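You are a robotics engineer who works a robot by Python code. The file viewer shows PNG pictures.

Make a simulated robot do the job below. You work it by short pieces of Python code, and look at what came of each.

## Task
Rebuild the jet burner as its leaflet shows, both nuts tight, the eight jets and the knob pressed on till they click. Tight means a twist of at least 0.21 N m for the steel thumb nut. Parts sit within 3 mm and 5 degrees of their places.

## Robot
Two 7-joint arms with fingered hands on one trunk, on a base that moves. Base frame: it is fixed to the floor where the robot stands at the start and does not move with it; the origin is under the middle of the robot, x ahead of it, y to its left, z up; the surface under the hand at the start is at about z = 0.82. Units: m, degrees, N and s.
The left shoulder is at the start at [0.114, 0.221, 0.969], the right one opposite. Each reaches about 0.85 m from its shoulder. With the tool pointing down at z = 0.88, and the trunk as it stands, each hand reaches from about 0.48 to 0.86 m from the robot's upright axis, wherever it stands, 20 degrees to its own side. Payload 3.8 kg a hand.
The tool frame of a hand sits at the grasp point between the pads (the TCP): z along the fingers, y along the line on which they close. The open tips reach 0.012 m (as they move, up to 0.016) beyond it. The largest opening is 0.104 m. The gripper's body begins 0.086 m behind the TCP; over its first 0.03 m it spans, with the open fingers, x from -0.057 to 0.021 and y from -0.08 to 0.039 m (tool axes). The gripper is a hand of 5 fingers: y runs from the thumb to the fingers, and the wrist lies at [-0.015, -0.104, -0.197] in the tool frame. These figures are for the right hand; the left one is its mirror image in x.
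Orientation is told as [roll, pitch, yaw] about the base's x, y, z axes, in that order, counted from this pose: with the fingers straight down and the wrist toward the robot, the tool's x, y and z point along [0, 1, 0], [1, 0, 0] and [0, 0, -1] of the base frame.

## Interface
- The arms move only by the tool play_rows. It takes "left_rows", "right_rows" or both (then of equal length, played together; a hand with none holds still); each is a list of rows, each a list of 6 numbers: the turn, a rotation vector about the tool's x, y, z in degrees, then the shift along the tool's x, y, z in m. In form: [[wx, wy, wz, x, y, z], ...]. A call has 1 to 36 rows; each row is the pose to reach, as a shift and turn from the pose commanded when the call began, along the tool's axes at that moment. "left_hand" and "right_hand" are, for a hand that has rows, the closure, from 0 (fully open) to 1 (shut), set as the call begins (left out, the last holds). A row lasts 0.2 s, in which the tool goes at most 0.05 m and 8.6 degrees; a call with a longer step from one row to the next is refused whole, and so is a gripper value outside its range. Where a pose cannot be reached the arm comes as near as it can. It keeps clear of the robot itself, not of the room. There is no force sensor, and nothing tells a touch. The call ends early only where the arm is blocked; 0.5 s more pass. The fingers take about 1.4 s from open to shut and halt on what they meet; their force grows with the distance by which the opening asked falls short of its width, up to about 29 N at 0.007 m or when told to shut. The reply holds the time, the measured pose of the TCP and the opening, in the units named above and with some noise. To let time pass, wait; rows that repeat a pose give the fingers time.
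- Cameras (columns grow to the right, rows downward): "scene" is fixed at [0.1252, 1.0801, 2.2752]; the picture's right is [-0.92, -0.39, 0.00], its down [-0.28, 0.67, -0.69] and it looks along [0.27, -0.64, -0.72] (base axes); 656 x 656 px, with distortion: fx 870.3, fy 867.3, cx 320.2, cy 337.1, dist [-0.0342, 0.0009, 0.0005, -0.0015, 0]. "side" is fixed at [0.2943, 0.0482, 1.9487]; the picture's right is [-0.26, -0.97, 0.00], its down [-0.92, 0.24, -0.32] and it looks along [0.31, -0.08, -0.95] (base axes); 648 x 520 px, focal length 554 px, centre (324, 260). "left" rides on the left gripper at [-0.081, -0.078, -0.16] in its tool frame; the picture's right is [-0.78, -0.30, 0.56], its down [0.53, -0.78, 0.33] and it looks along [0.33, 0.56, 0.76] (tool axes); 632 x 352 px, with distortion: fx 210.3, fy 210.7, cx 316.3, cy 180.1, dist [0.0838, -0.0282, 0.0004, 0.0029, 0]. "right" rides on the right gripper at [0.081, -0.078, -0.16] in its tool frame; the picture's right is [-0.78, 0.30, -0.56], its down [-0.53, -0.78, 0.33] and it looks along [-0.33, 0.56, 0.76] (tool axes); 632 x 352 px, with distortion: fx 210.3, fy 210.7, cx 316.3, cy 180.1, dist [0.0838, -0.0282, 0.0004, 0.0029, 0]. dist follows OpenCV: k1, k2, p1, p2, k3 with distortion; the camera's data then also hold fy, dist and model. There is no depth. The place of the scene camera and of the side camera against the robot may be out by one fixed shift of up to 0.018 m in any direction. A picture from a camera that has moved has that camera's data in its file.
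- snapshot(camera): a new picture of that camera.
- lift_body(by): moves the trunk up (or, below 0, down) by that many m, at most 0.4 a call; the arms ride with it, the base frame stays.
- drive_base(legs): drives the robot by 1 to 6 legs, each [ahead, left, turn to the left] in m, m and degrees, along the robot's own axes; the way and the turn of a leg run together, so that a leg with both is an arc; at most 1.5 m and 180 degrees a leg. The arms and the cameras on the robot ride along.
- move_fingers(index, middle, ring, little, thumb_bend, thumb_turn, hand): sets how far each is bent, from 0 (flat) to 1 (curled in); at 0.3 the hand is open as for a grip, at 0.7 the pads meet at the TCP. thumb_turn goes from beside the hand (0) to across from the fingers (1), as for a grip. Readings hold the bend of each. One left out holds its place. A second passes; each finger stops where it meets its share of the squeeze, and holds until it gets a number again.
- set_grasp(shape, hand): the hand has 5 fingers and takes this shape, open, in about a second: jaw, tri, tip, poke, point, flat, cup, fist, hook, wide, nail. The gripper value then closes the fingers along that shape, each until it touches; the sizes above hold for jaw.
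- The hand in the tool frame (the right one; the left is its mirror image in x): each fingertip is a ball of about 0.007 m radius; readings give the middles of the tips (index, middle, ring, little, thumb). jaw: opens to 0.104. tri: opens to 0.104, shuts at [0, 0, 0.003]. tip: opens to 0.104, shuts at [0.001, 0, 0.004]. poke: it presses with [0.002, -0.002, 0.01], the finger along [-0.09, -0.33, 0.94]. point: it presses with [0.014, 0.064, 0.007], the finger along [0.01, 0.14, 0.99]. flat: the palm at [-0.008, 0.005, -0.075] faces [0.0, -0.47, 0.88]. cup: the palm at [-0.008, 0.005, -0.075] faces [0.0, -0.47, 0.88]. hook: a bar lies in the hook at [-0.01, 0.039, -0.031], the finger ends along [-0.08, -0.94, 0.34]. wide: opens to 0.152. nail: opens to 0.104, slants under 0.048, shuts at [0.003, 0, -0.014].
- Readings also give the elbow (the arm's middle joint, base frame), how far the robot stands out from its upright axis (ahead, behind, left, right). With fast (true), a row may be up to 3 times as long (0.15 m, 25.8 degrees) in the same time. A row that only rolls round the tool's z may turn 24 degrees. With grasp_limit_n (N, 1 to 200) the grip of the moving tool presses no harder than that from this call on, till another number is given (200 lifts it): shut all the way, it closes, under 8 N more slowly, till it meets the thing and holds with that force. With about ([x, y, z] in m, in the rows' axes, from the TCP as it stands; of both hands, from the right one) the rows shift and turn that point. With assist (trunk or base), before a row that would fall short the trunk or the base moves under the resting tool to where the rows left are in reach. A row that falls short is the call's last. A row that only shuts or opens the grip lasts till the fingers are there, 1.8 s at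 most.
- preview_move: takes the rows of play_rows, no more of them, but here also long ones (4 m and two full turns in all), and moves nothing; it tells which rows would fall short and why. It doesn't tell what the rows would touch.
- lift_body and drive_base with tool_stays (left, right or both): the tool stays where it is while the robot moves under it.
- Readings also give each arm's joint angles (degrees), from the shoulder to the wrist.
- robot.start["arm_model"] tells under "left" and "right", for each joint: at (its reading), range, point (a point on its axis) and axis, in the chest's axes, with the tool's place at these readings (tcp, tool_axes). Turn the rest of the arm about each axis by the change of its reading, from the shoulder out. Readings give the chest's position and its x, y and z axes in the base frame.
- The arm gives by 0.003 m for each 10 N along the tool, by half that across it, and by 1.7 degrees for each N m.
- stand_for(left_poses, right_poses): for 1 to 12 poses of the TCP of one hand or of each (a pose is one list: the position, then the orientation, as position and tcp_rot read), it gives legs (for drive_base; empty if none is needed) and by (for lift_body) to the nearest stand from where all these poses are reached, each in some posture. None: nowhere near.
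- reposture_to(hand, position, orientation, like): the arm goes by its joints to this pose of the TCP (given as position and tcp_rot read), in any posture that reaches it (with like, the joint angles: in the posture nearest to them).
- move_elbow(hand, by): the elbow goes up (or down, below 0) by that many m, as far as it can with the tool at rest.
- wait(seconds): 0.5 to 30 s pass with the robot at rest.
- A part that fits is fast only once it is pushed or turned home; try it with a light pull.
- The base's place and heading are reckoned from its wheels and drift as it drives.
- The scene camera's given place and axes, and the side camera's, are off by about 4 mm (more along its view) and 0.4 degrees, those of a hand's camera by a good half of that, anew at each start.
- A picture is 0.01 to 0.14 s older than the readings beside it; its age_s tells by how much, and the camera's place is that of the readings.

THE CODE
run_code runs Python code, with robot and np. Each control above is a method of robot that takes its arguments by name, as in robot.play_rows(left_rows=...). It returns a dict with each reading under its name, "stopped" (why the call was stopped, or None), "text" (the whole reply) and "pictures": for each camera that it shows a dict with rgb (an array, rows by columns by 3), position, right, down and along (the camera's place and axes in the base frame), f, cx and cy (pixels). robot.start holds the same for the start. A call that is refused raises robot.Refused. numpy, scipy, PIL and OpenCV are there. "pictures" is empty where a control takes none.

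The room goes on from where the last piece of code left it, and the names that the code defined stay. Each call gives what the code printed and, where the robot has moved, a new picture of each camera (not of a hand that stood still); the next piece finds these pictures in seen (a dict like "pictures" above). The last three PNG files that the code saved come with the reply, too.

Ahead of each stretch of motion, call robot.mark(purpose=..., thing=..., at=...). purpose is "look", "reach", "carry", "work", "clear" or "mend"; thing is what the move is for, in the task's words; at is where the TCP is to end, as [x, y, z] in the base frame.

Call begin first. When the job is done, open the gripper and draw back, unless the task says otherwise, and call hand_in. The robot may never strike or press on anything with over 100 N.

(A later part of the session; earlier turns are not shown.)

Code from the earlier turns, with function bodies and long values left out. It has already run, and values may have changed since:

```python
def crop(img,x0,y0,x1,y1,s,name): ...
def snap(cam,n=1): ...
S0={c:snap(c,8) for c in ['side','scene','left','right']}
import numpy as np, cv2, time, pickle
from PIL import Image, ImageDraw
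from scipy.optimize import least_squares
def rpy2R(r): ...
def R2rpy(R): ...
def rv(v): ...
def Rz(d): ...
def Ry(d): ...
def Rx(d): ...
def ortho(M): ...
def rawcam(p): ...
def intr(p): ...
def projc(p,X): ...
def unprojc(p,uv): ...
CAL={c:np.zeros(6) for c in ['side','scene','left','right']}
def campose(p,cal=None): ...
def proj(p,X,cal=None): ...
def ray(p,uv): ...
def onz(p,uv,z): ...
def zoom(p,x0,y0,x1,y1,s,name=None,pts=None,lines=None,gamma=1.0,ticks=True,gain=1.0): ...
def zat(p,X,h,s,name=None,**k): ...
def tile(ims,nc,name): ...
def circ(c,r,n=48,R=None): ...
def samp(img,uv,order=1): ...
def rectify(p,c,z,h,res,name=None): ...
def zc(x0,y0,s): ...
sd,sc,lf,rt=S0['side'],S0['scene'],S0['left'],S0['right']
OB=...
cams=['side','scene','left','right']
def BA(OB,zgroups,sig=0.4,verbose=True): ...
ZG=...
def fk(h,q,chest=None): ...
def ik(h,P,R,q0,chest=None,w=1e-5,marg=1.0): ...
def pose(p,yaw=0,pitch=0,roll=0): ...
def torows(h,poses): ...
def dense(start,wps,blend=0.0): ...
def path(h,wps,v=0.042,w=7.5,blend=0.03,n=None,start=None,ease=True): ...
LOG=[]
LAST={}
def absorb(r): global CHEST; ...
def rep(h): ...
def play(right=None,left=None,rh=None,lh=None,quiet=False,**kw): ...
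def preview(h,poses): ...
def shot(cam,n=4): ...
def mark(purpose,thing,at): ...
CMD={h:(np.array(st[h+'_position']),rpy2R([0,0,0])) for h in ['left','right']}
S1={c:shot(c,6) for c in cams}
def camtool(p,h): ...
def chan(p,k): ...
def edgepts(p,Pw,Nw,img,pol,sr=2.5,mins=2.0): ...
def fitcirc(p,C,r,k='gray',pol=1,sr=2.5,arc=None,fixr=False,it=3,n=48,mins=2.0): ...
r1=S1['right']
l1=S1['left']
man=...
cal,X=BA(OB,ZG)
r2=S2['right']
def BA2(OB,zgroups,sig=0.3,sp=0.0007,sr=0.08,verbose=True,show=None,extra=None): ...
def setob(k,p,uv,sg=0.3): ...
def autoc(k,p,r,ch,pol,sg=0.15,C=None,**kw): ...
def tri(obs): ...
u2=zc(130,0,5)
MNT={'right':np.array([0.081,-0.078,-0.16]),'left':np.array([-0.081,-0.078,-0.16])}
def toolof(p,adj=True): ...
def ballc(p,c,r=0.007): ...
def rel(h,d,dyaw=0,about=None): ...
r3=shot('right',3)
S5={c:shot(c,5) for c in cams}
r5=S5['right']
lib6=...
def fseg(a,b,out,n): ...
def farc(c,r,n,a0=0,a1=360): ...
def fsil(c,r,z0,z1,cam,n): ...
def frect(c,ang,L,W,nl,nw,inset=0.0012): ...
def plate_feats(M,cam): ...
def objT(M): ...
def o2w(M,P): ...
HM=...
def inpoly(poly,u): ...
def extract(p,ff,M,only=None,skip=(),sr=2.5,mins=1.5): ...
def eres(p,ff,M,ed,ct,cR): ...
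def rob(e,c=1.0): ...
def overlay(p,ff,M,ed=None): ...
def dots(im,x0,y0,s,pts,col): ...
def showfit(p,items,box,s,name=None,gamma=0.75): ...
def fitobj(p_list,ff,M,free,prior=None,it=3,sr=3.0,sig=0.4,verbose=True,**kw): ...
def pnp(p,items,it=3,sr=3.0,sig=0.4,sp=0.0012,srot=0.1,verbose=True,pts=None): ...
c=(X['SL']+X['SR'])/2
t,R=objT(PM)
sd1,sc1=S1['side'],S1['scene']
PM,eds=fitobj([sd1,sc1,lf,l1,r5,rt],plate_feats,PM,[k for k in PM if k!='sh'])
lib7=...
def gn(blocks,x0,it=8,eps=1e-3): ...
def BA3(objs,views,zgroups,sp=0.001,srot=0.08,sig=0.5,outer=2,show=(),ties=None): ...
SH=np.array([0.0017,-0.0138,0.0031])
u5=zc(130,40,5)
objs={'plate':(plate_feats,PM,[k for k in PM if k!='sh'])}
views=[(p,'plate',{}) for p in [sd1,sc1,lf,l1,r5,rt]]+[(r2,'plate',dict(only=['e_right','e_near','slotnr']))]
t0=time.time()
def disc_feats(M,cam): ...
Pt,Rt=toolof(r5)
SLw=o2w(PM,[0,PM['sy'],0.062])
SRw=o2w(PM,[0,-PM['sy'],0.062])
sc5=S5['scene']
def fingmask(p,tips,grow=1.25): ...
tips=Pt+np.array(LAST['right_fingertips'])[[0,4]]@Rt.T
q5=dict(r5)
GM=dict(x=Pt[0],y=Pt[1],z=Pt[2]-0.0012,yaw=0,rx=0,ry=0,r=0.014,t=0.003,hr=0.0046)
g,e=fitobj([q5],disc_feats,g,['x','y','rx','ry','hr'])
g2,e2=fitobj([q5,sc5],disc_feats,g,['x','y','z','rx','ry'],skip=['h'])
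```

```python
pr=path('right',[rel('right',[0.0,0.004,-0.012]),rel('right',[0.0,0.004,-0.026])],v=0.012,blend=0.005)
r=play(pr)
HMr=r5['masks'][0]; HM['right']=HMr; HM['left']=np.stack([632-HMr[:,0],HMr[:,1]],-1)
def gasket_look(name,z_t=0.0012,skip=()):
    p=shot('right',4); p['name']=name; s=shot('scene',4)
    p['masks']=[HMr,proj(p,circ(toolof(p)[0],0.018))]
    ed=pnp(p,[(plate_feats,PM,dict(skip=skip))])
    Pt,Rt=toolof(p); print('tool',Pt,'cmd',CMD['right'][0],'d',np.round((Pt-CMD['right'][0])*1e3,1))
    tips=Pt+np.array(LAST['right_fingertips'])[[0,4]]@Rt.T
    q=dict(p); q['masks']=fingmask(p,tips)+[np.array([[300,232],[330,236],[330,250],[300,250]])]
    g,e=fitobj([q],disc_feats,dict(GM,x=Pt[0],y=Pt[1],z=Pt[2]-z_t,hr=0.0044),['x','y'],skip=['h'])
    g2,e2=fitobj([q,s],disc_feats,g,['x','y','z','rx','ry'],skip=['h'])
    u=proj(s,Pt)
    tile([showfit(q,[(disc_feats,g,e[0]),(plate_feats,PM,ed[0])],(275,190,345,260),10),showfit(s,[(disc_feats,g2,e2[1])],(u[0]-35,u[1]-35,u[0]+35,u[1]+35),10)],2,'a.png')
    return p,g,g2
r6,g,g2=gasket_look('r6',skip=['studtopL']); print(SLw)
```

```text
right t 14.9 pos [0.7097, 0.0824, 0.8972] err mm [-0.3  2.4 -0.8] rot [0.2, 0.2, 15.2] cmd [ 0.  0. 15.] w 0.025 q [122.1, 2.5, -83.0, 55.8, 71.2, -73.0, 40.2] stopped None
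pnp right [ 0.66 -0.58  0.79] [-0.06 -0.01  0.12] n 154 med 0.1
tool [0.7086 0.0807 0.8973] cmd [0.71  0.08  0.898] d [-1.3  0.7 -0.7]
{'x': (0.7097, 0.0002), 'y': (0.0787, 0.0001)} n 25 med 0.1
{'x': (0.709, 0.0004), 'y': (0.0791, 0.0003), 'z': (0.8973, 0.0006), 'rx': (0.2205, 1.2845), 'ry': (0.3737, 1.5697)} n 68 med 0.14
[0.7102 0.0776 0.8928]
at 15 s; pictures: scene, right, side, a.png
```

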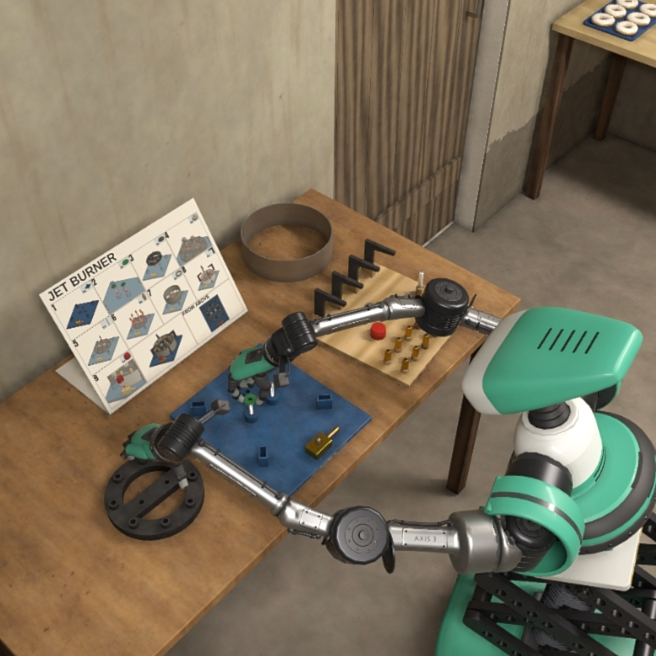

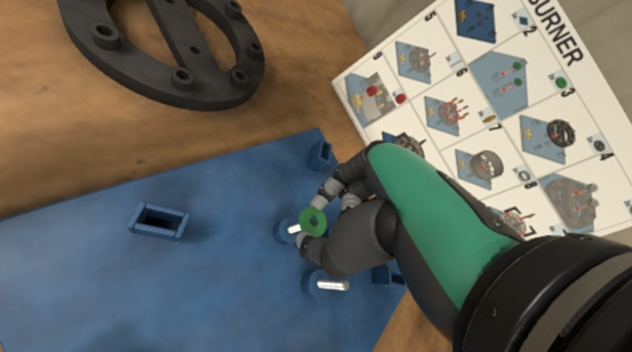

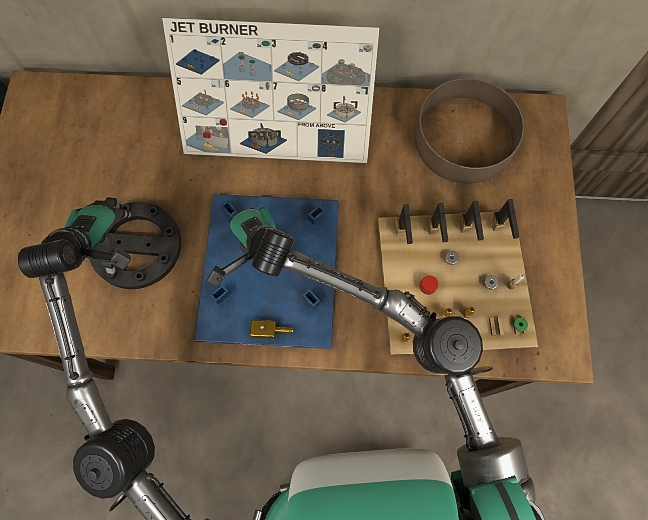

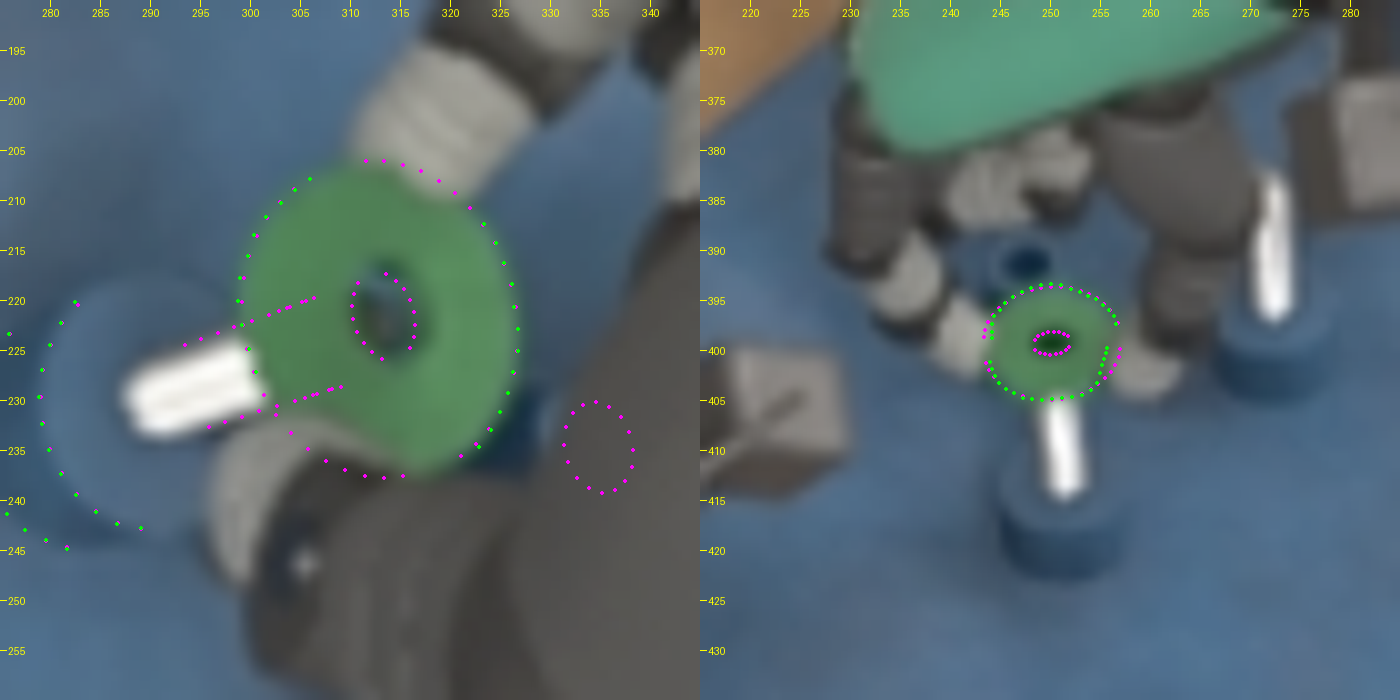

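```python
d=np.array([0.0007,-0.0011,0])
pr=[rel('right',d+[0,0,-0.001]),rel('right',d+[0,0,-0.003]),rel('right',d+[0,0,-0.006]),rel('right',d+[0,0,-0.010])]
r=play(pr)
r7,g,g2=gasket_look('r7',skip=['studtopL','studL']); print(SLw)
```

```text
right t 16.0 pos [0.7125, 0.0795, 0.8879] err mm [ 1.8  0.6 -0.1] rot [0.1, 0.2, 15.2] cmd [ 0.  0. 15.] w 0.025 q [121.0, 2.9, -83.3, 56.3, 70.5, -72.3, 40.5] stopped None
pnp right [1.62 0.29 0.34] [ 0.   -0.11  0.09] n 153 med 0.11
tool [0.7108 0.0788 0.887 ] cmd [0.7107 0.0789 0.888 ] d [ 0.1 -0.1 -1. ]
{'x': (0.712, 0.0002), 'y': (0.0769, 0.0001)} n 25 med 0.17
{'x': (0.7118, 0.0004), 'y': (0.077, 0.0003), 'z': (0.8861, 0.0007), 'rx': (-1.422, 1.3745), 'ry': (0.552, 1.5794)} n 68 med 0.1
[0.7102 0.0776 0.8928]
at 16 s; pictures: scene, right, side, a.png
```

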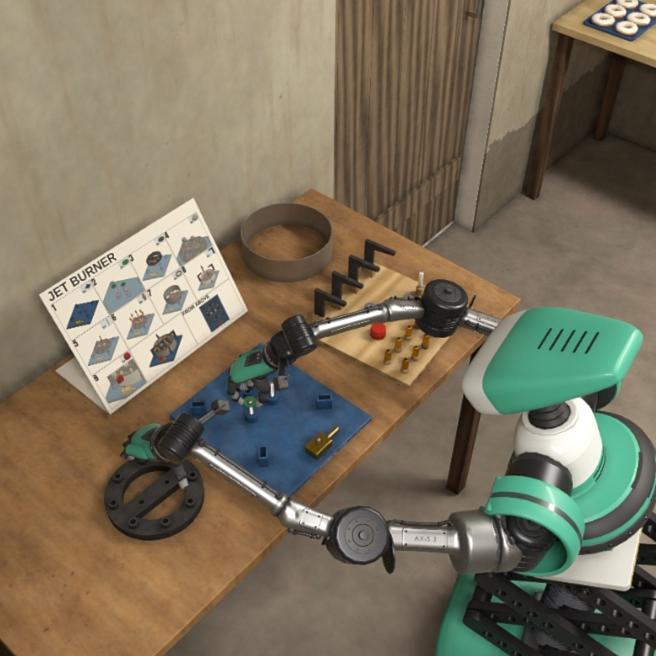

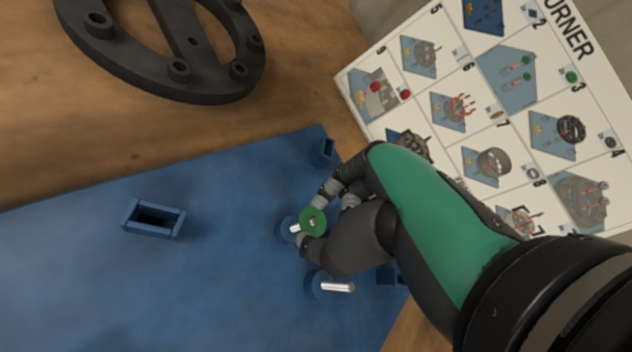

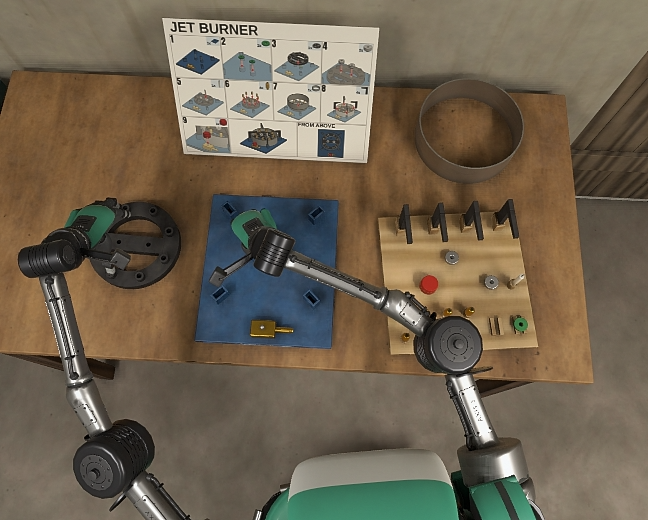

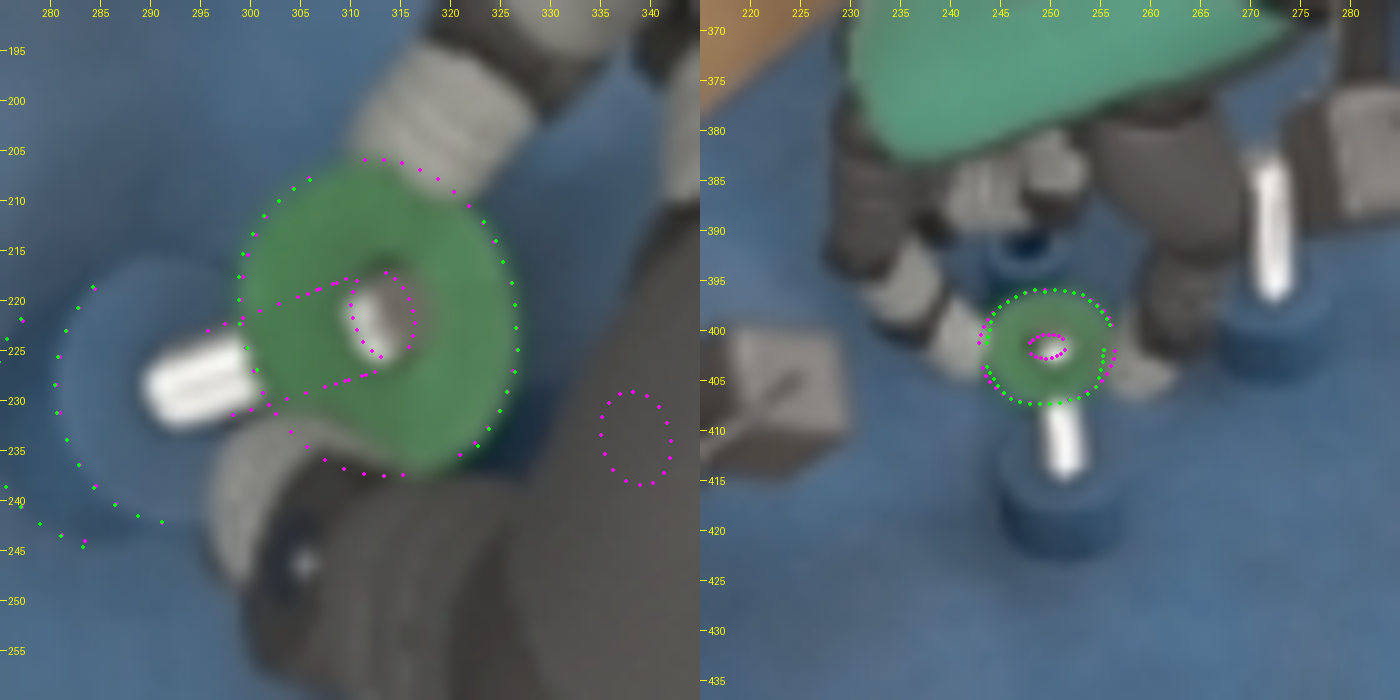

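```python
d=np.array([-0.0012,0.0004,0])
pr=[rel('right',d+[0,0,z]) for z in (-0.002,-0.008,-0.016,-0.024,-0.031,-0.0345)]
r=play(pr)
r8,g,g2=gasket_look('r8',skip=['studtopL','studL','bossL']); print(SLw)
```

```text
right t 17.6 pos [0.7107, 0.0787, 0.8568] err mm [ 1.2 -0.6  3.3] rot [0.3, -0.1, 15.1] cmd [ 0.  0. 15.] w 0.0259 q [118.3, 4.3, -85.7, 59.0, 69.1, -69.3, 43.1] stopped None
pnp right [0.07 0.34 0.15] [ 0.04 -0.1   0.05] n 129 med 0.19
tool [0.7101 0.0784 0.855 ] cmd [0.7095 0.0793 0.8535] d [ 0.6 -0.9  1.5]
{'x': (0.712, 0.0002), 'y': (0.0766, 0.0001)} n 22 med 0.19
{'x': (0.7104, 0.0004), 'y': (0.0775, 0.0003), 'z': (0.8563, 0.0007), 'rx': (-1.9562, 1.8365), 'ry': (2.1907, 1.7091)} n 62 med 0.19
[0.7102 0.0776 0.8928]
at 18 s; pictures: scene, right, side, a.png
```

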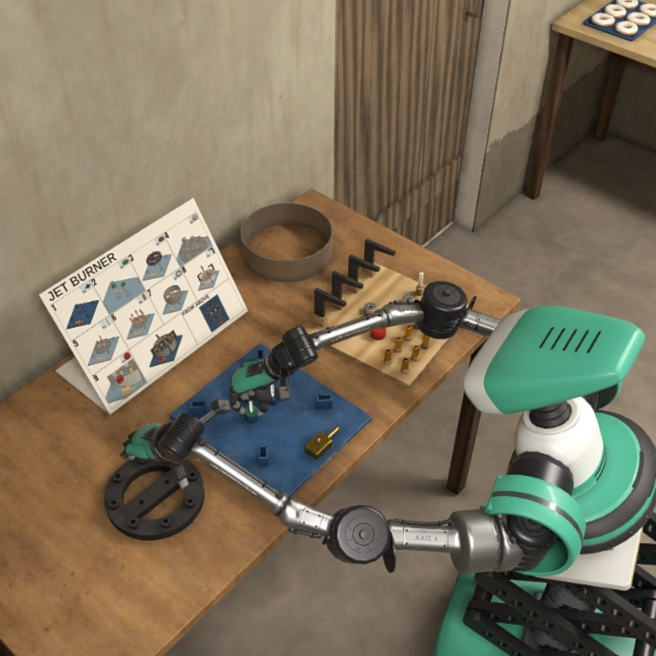

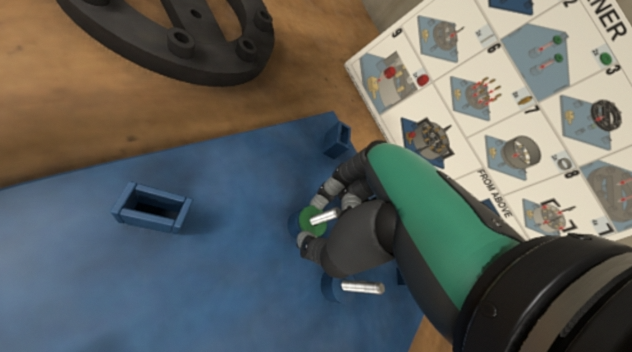

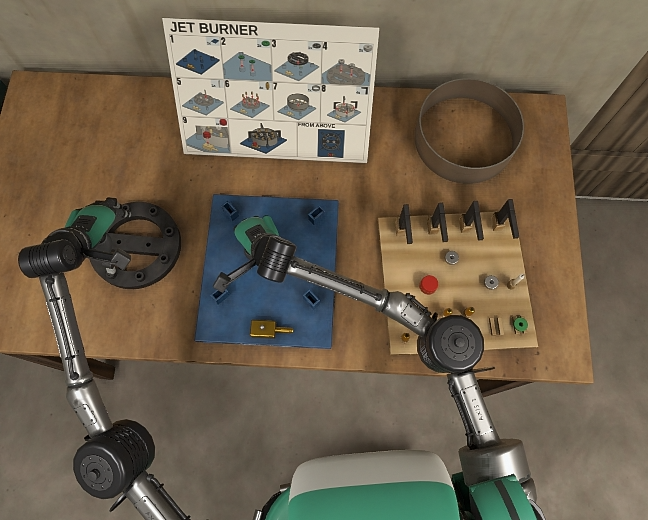

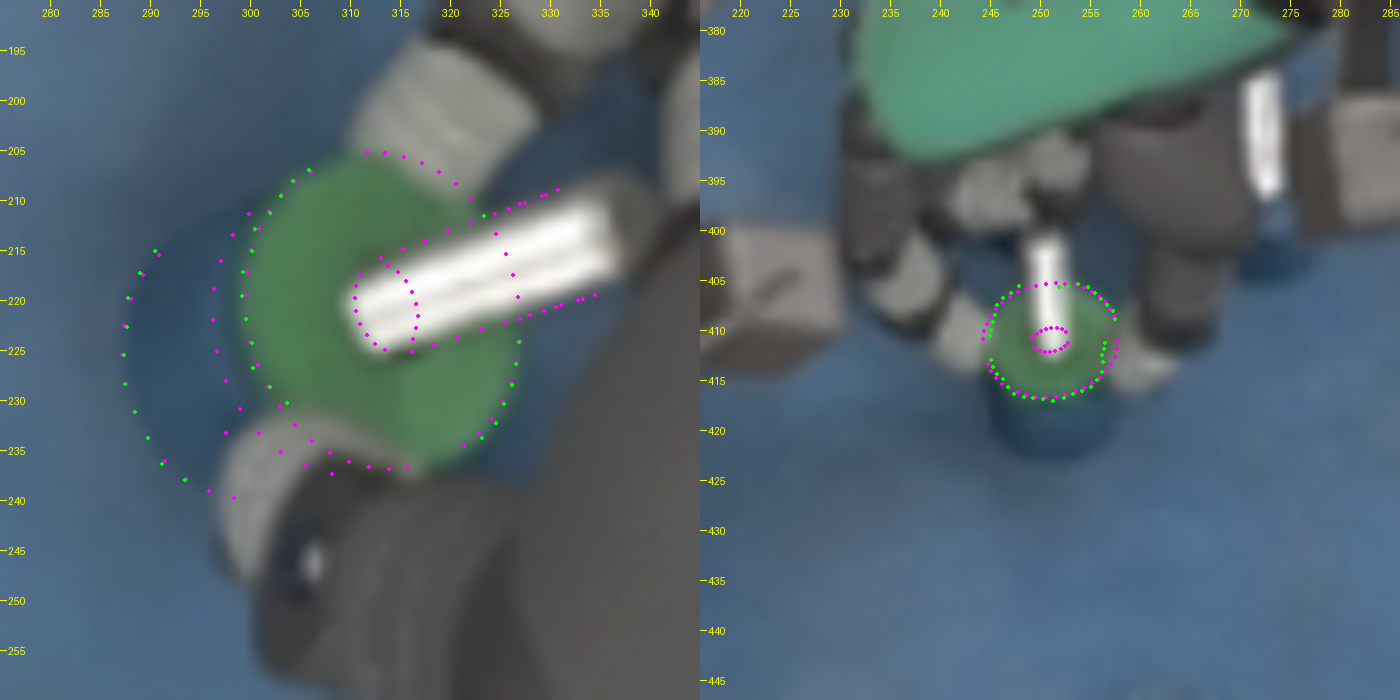

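```python
mark('clear','gasket',CMD['right'][0]+[0,0,0.06])
r=play([CMD['right']],rh=0.64)
p=shot('right',3); s=shot('scene',3)
pnp(p,[(plate_feats,PM,dict(skip=['studtopL','studL','bossL']))]); print(toolof(p)[0],CMD['right'][0])
q=dict(p); q['masks']=[HMr[[0,1,2,3,4,5,6,7,8,9,10]]*0]
g2,e2=fitobj([q,s],disc_feats,dict(g2,z=0.851,rx=0,ry=0),['x','y','z'],skip=['h'])
u=proj(s,SLw)
tile([showfit(q,[(disc_feats,g2,e2[0])],(275,190,345,260),10),showfit(s,[(disc_feats,g2,e2[1])],(u[0]-35,u[1]-35,u[0]+35,u[1]+35),10)],2,'a.png')
```

```text
right t 18.8 pos [0.7106, 0.0785, 0.8558] err mm [ 1.1 -0.8  2.3] rot [0.3, -0.1, 15.1] cmd [ 0.  0. 15.] w 0.0355 q [118.2, 4.3, -85.7, 59.0, 69.1, -69.3, 43.1] stopped None
pnp right [0.05 0.32 0.13] [ 0.05 -0.09  0.03] n 126 med 0.19
[0.7104 0.0781 0.8545] [0.7095 0.0793 0.8535]
{'x': (0.7104, 0.0003), 'y': (0.0776, 0.0002), 'z': (0.8534, 0.0006)} n 75 med 0.19
at 19 s; pictures: scene, right, side, a.png
```

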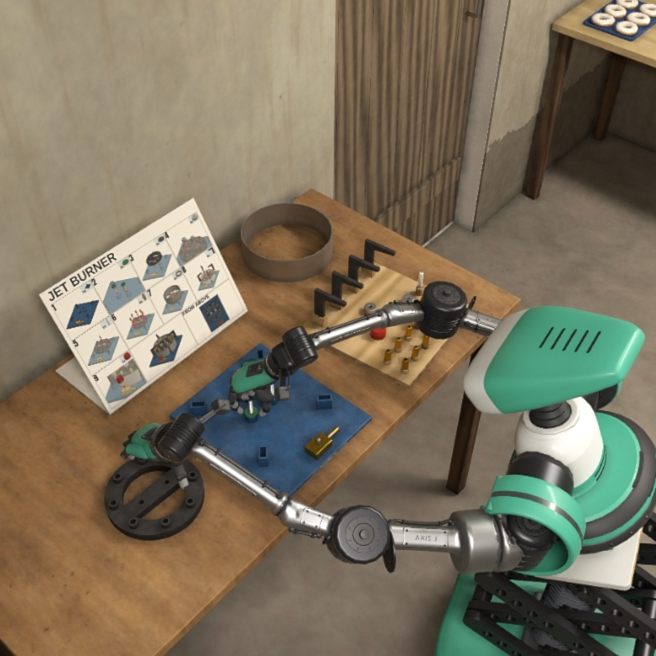

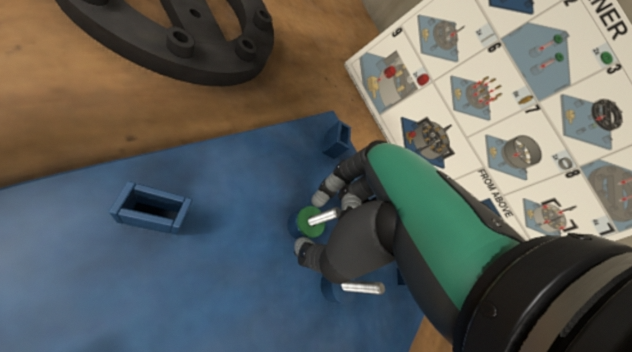

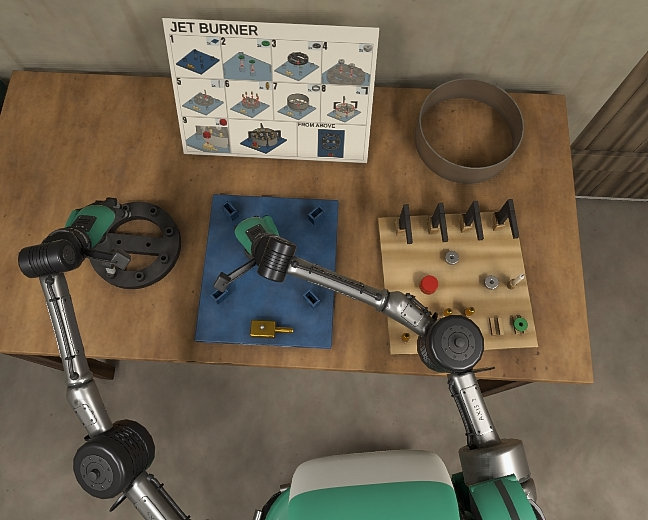

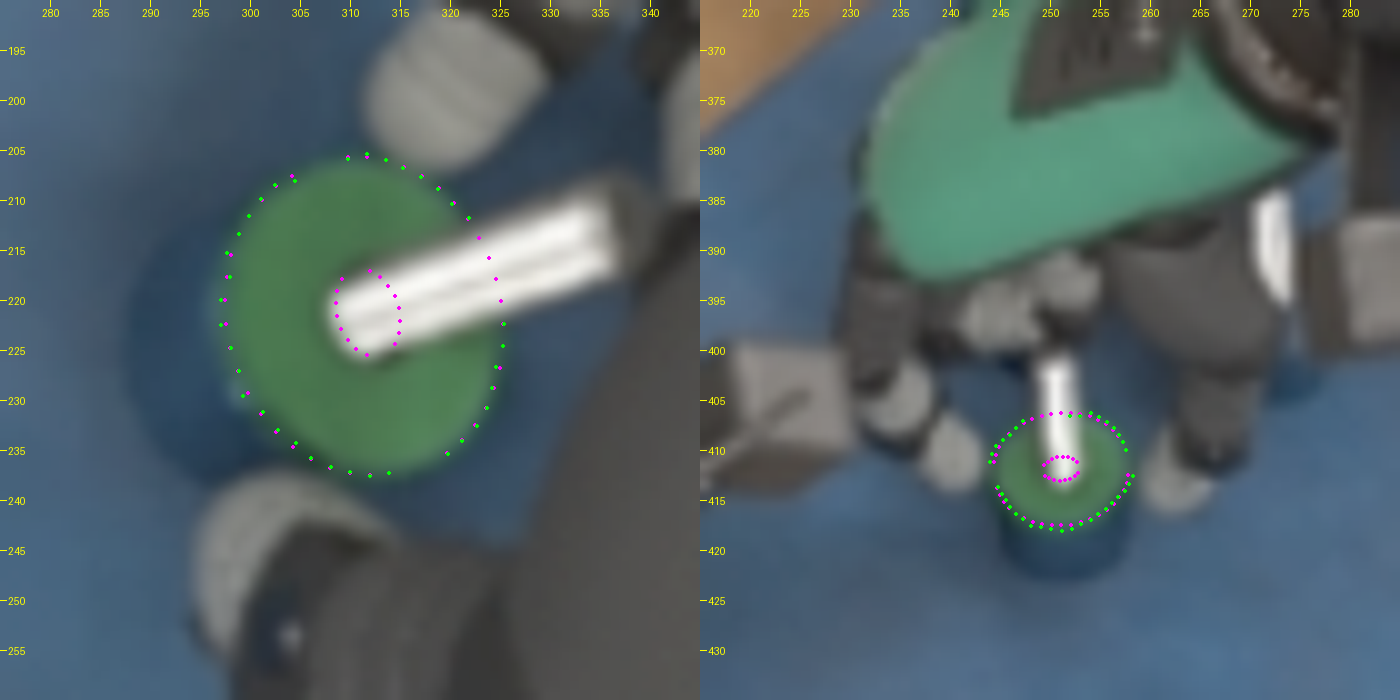

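```python
sd5=S5['side']
tile([zoom(sd5,495,260,535,300,14),zoom(sc5,400,260,440,300,14),zoom(r2,335,265,425,325,7),zoom(r3,355,270,445,330,7)],2,'a.png')
```

```text
at 19 s; pictures: a.png
```

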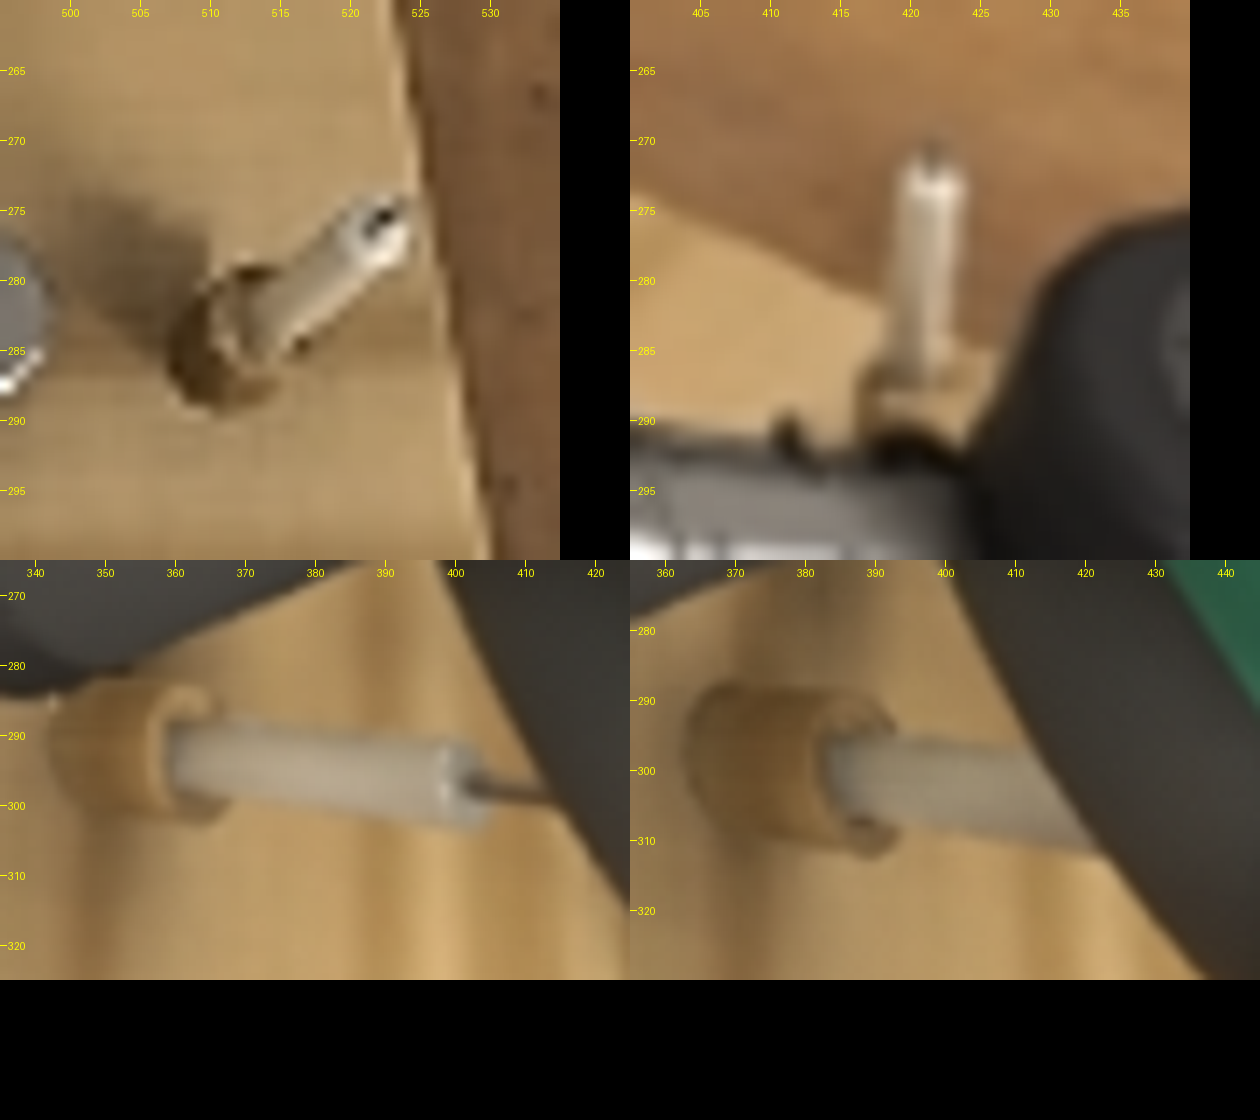

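```python
IT,e=tri([(sd5,(521.9,276.5)),(sc5,(421.5,272.9)),(r2,(402,297.3))]); print(IT,e)
IB,e=tri([(sd5,(513.6,283.1)),(sc5,(420.7,286.6)),(r2,(362.3,293))]); print(IB,e)
G=X['G2']; P0=CMD['right'][0]
print('dist',np.linalg.norm(IT[:2]-G[:2]))
pr=path('right',[pose(P0+[0,0,0.085],15),pose([0.52,-0.2,0.95],48),pose([G[0],G[1]+0.003,0.925],75),pose([G[0],G[1],0.866],75)],blend=0.035)
print(len(pr),preview('right',pr))
mark('reach','gasket',[G[0],G[1],0.846])
r=play(pr)
r9=shot('right',4); r9['name']='r9'; print(toolof(r9)[0],CMD['right'][0])
print(fitcirc(r9,X['G2'],0.014,'green',-1)[:3],X['G2'])
zoom(r9,230,60,480,330,5,'a.png',pts=proj(r9,np.array([X[k] for k in X if k[0] in 'JT']+[X['G2'],IT])))
s=shot('scene',4); g3,e3=fitobj([s],disc_feats,dict(g2,x=SLw[0],y=SLw[1]),['z'],skip=['h']); u=proj(s,SLw); showfit(s,[(disc_feats,g3,e3[0])],(u[0]-35,u[1]-35,u[0]+35,u[1]+35),10,'b.png')
```

```text
[ 0.5075 -0.4272  0.9003] [ 0.0169 -0.249   0.1569 -0.2051 -0.0983 -0.0671]
[ 0.5069 -0.4272  0.8543] [ 0.8773 -0.114  -0.4091  0.3086 -0.0391 -0.2396]
dist 0.08525204685623362
19 every row is in reach
right fingertips at the last pose, as now bent (base frame): [[0.429, -0.39, 0.863], [0.432, -0.416, 0.926], [0.446, -0.423, 0.932], [0.458, -0.428, 0.936], [0.418, -0.436, 0.864]]
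right t 23.1 pos [0.4201, -0.4142, 0.8672] err mm [-3.4 -1.4  1.2] rot [0.0, -0.1, 74.8] cmd [ 0.  0. 75.] w 0.0372 q [106.2, 100.7, -69.1, 104.2, 129.5, -90.3, -66.0] stopped None
[ 0.4197 -0.4147  0.8663] [ 0.4235 -0.4128  0.866 ]
(array([ 0.4243, -0.4118,  0.843 ]), np.float64(0.014405759452139157), 0.20012821031673586) [ 0.4235 -0.4128  0.843 ]
{'z': (0.8537, 0.0003)} n 41 med 0.1
at 23 s; pictures: scene, right, side, a.png, b.png
```

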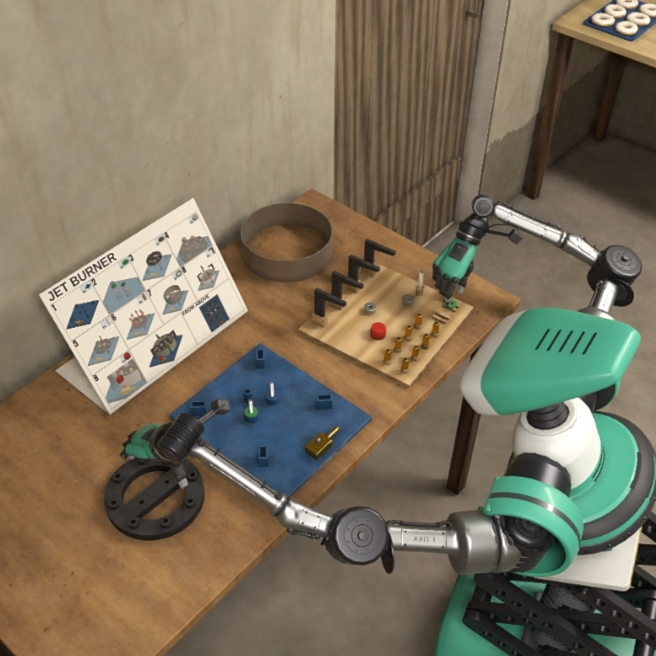

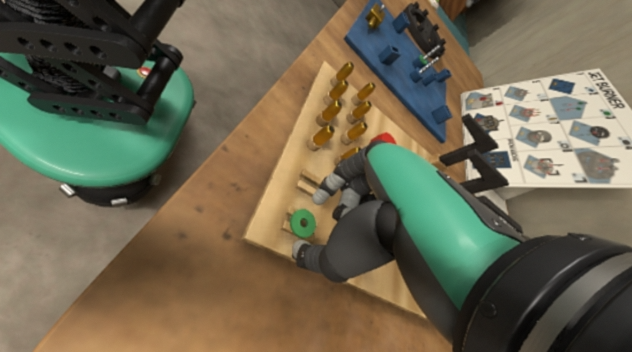

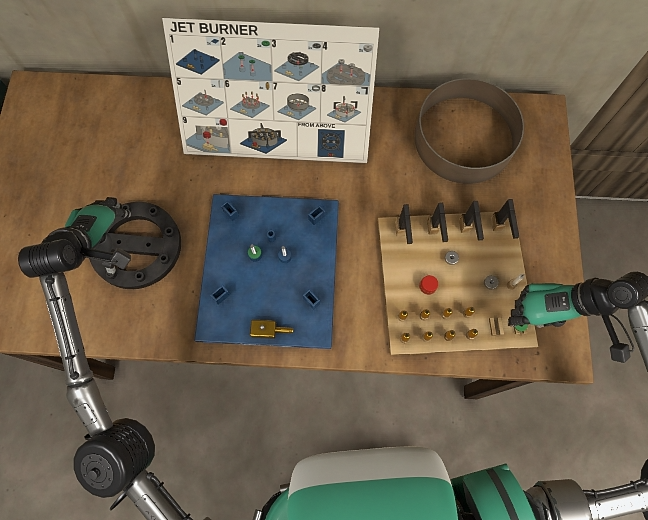

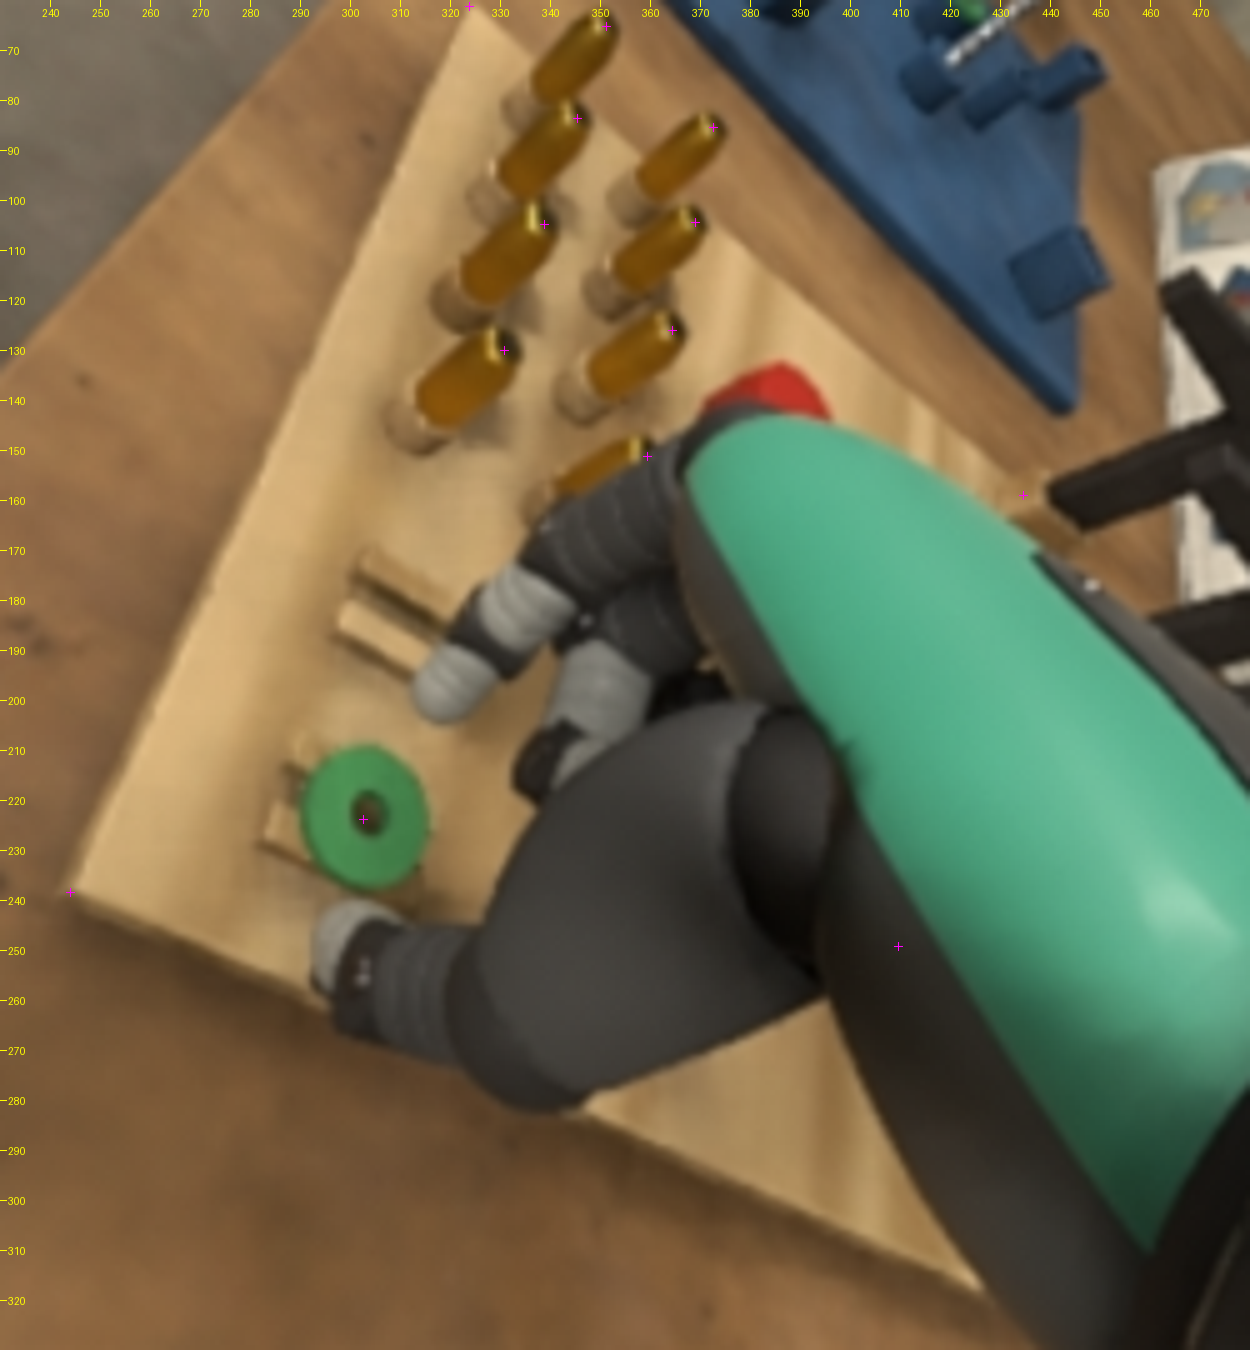

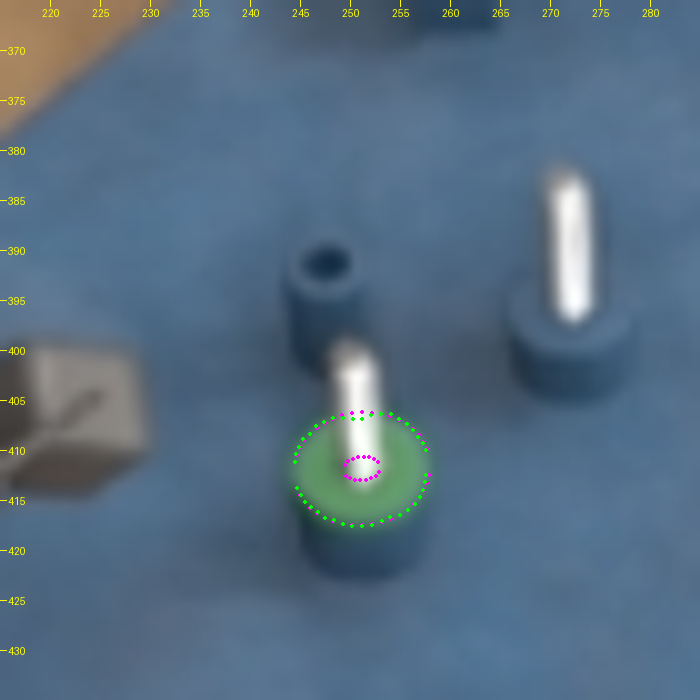

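```python
l9=shot('left',6); l9['name']='l9'; l9['masks']=lf['masks']
print(rawcam(l9)[0]-rawcam(l1)[0])
ed=pnp(l9,[(plate_feats,PM,dict(skip=['bossL']))])
g3,e3=fitobj([l9],disc_feats,dict(g2,x=SLw[0],y=SLw[1]),['z','t'],skip=['h'])
tile([zoom(l1,545,30,632,115,9),zoom(l9,545,30,632,115,9),showfit(l9,[(disc_feats,g3,e3[0]),(plate_feats,PM,ed[0])],(545,30,632,115),9)],2,'a.png')
print([ (l['time'],l['chest position'],l['robot x, y, heading']) for l in LOG])
```

```text
[-0.0004  0.0004 -0.0008]
pnp left [ 0.09 -0.08  0.85] [0.06 0.04 0.02] n 130 med 0.11
{'z': (0.8538, 0.0001), 't': (0.0012, 0.0003)} n 39 med 0.26
[(0.0, [0.0785, 0.0011, 0.9832], [-0.0019, -0.0006, 0.1]), (0.9, [0.0784, 0.0011, 0.9832], [-0.0019, -0.0006, 0.1]), (4.3, [0.077, -0.0014, 0.9836], [-0.0019, -0.0006, 0.1]), (7.2, [0.077, -0.0013, 0.9836], [-0.0019, -0.0006, 0.1]), (8.3, [0.077, -0.0014, 0.9836], [-0.0019, -0.0006, 0.1]), (9.8, [0.077, -0.0014, 0.9836], [-0.0019, -0.0006, 0.1]), (13.8, [0.0776, 0.001, 0.9835], [-0.0019, -0.0006, 0.1]), (14.9, [0.0776, 0.0008, 0.9835], [-0.0019, -0.0006, 0.1]), (16.0, [0.0776, 0.0009, 0.9835], [-0.0019, -0.0006, 0.1]), (17.6, [0.0763, -0.0002, 0.9859], [-0.0019, -0.0006, 0.1]), (18.8, [0.0766, -0.0003, 0.9857], [-0.0019, -0.0006, 0.1]), (23.1, [0.079, 0.0012, 0.9813], [-0.0018, -0.0006, 0.1])]
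at 23 s; pictures: a.png
```

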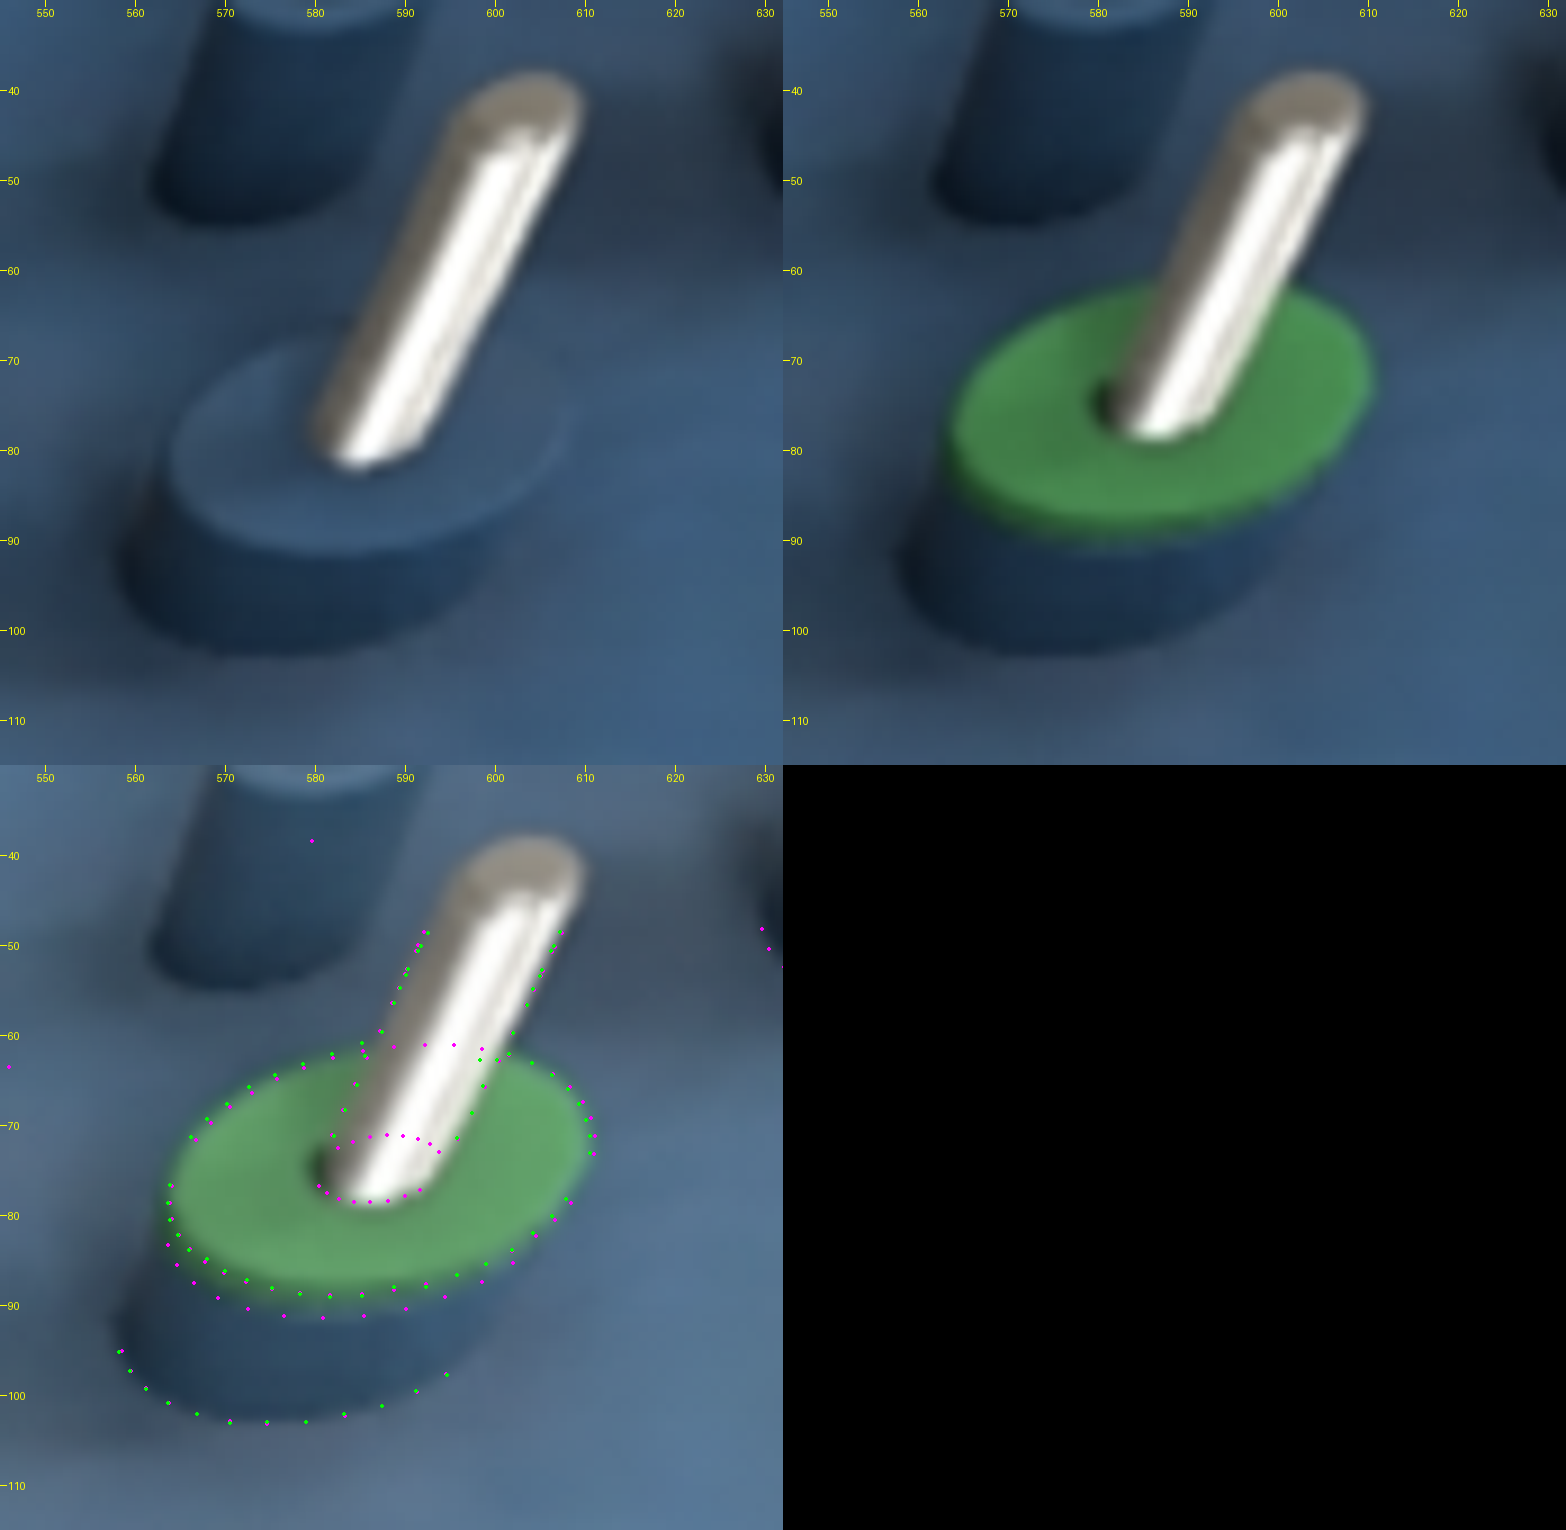

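```python
def aim_disc(p,Xk,r=0.014,ch='green',pol=-1):
    C=fitcirc(p,Xk,r,ch,pol,sr=3.5)[0]; return C-toolof(p)[0]
dd=aim_disc(r9,X['G2']); print(dd)
d=np.array([dd[0],dd[1],0]); dz=dd[2]+0.0015
pr=path('right',[rel('right',d+[0,0,-0.008]),rel('right',d+[0,0,dz])],v=0.010,blend=0.004)
r=play(pr)
r10=shot('right',4); r10['name']='r10'; print(toolof(r10)[0],CMD['right'][0]); print(aim_disc(r10,X['G2']))
Pt,Rt=toolof(r10); tips=Pt+np.array(LAST['right_fingertips'])[[0,4]]@Rt.T
zat(r10,Pt,50,10,'a.png',lines=[ballc(r10,c) for c in tips])
```

```text
[ 0.0046  0.003  -0.0234]
right t 24.1 pos [0.4283, -0.41, 0.8456] err mm [ 0.2 -0.2  1.5] rot [0.0, 0.0, 74.8] cmd [ 0.  0. 75.] w 0.0372 q [104.3, 100.5, -71.1, 104.8, 128.8, -86.9, -67.6] stopped None
[ 0.4264 -0.4106  0.8454] [ 0.4281 -0.4098  0.8441]
[-0.0016 -0.0009 -0.0024]
at 24 s; pictures: scene, right, side, a.png
```

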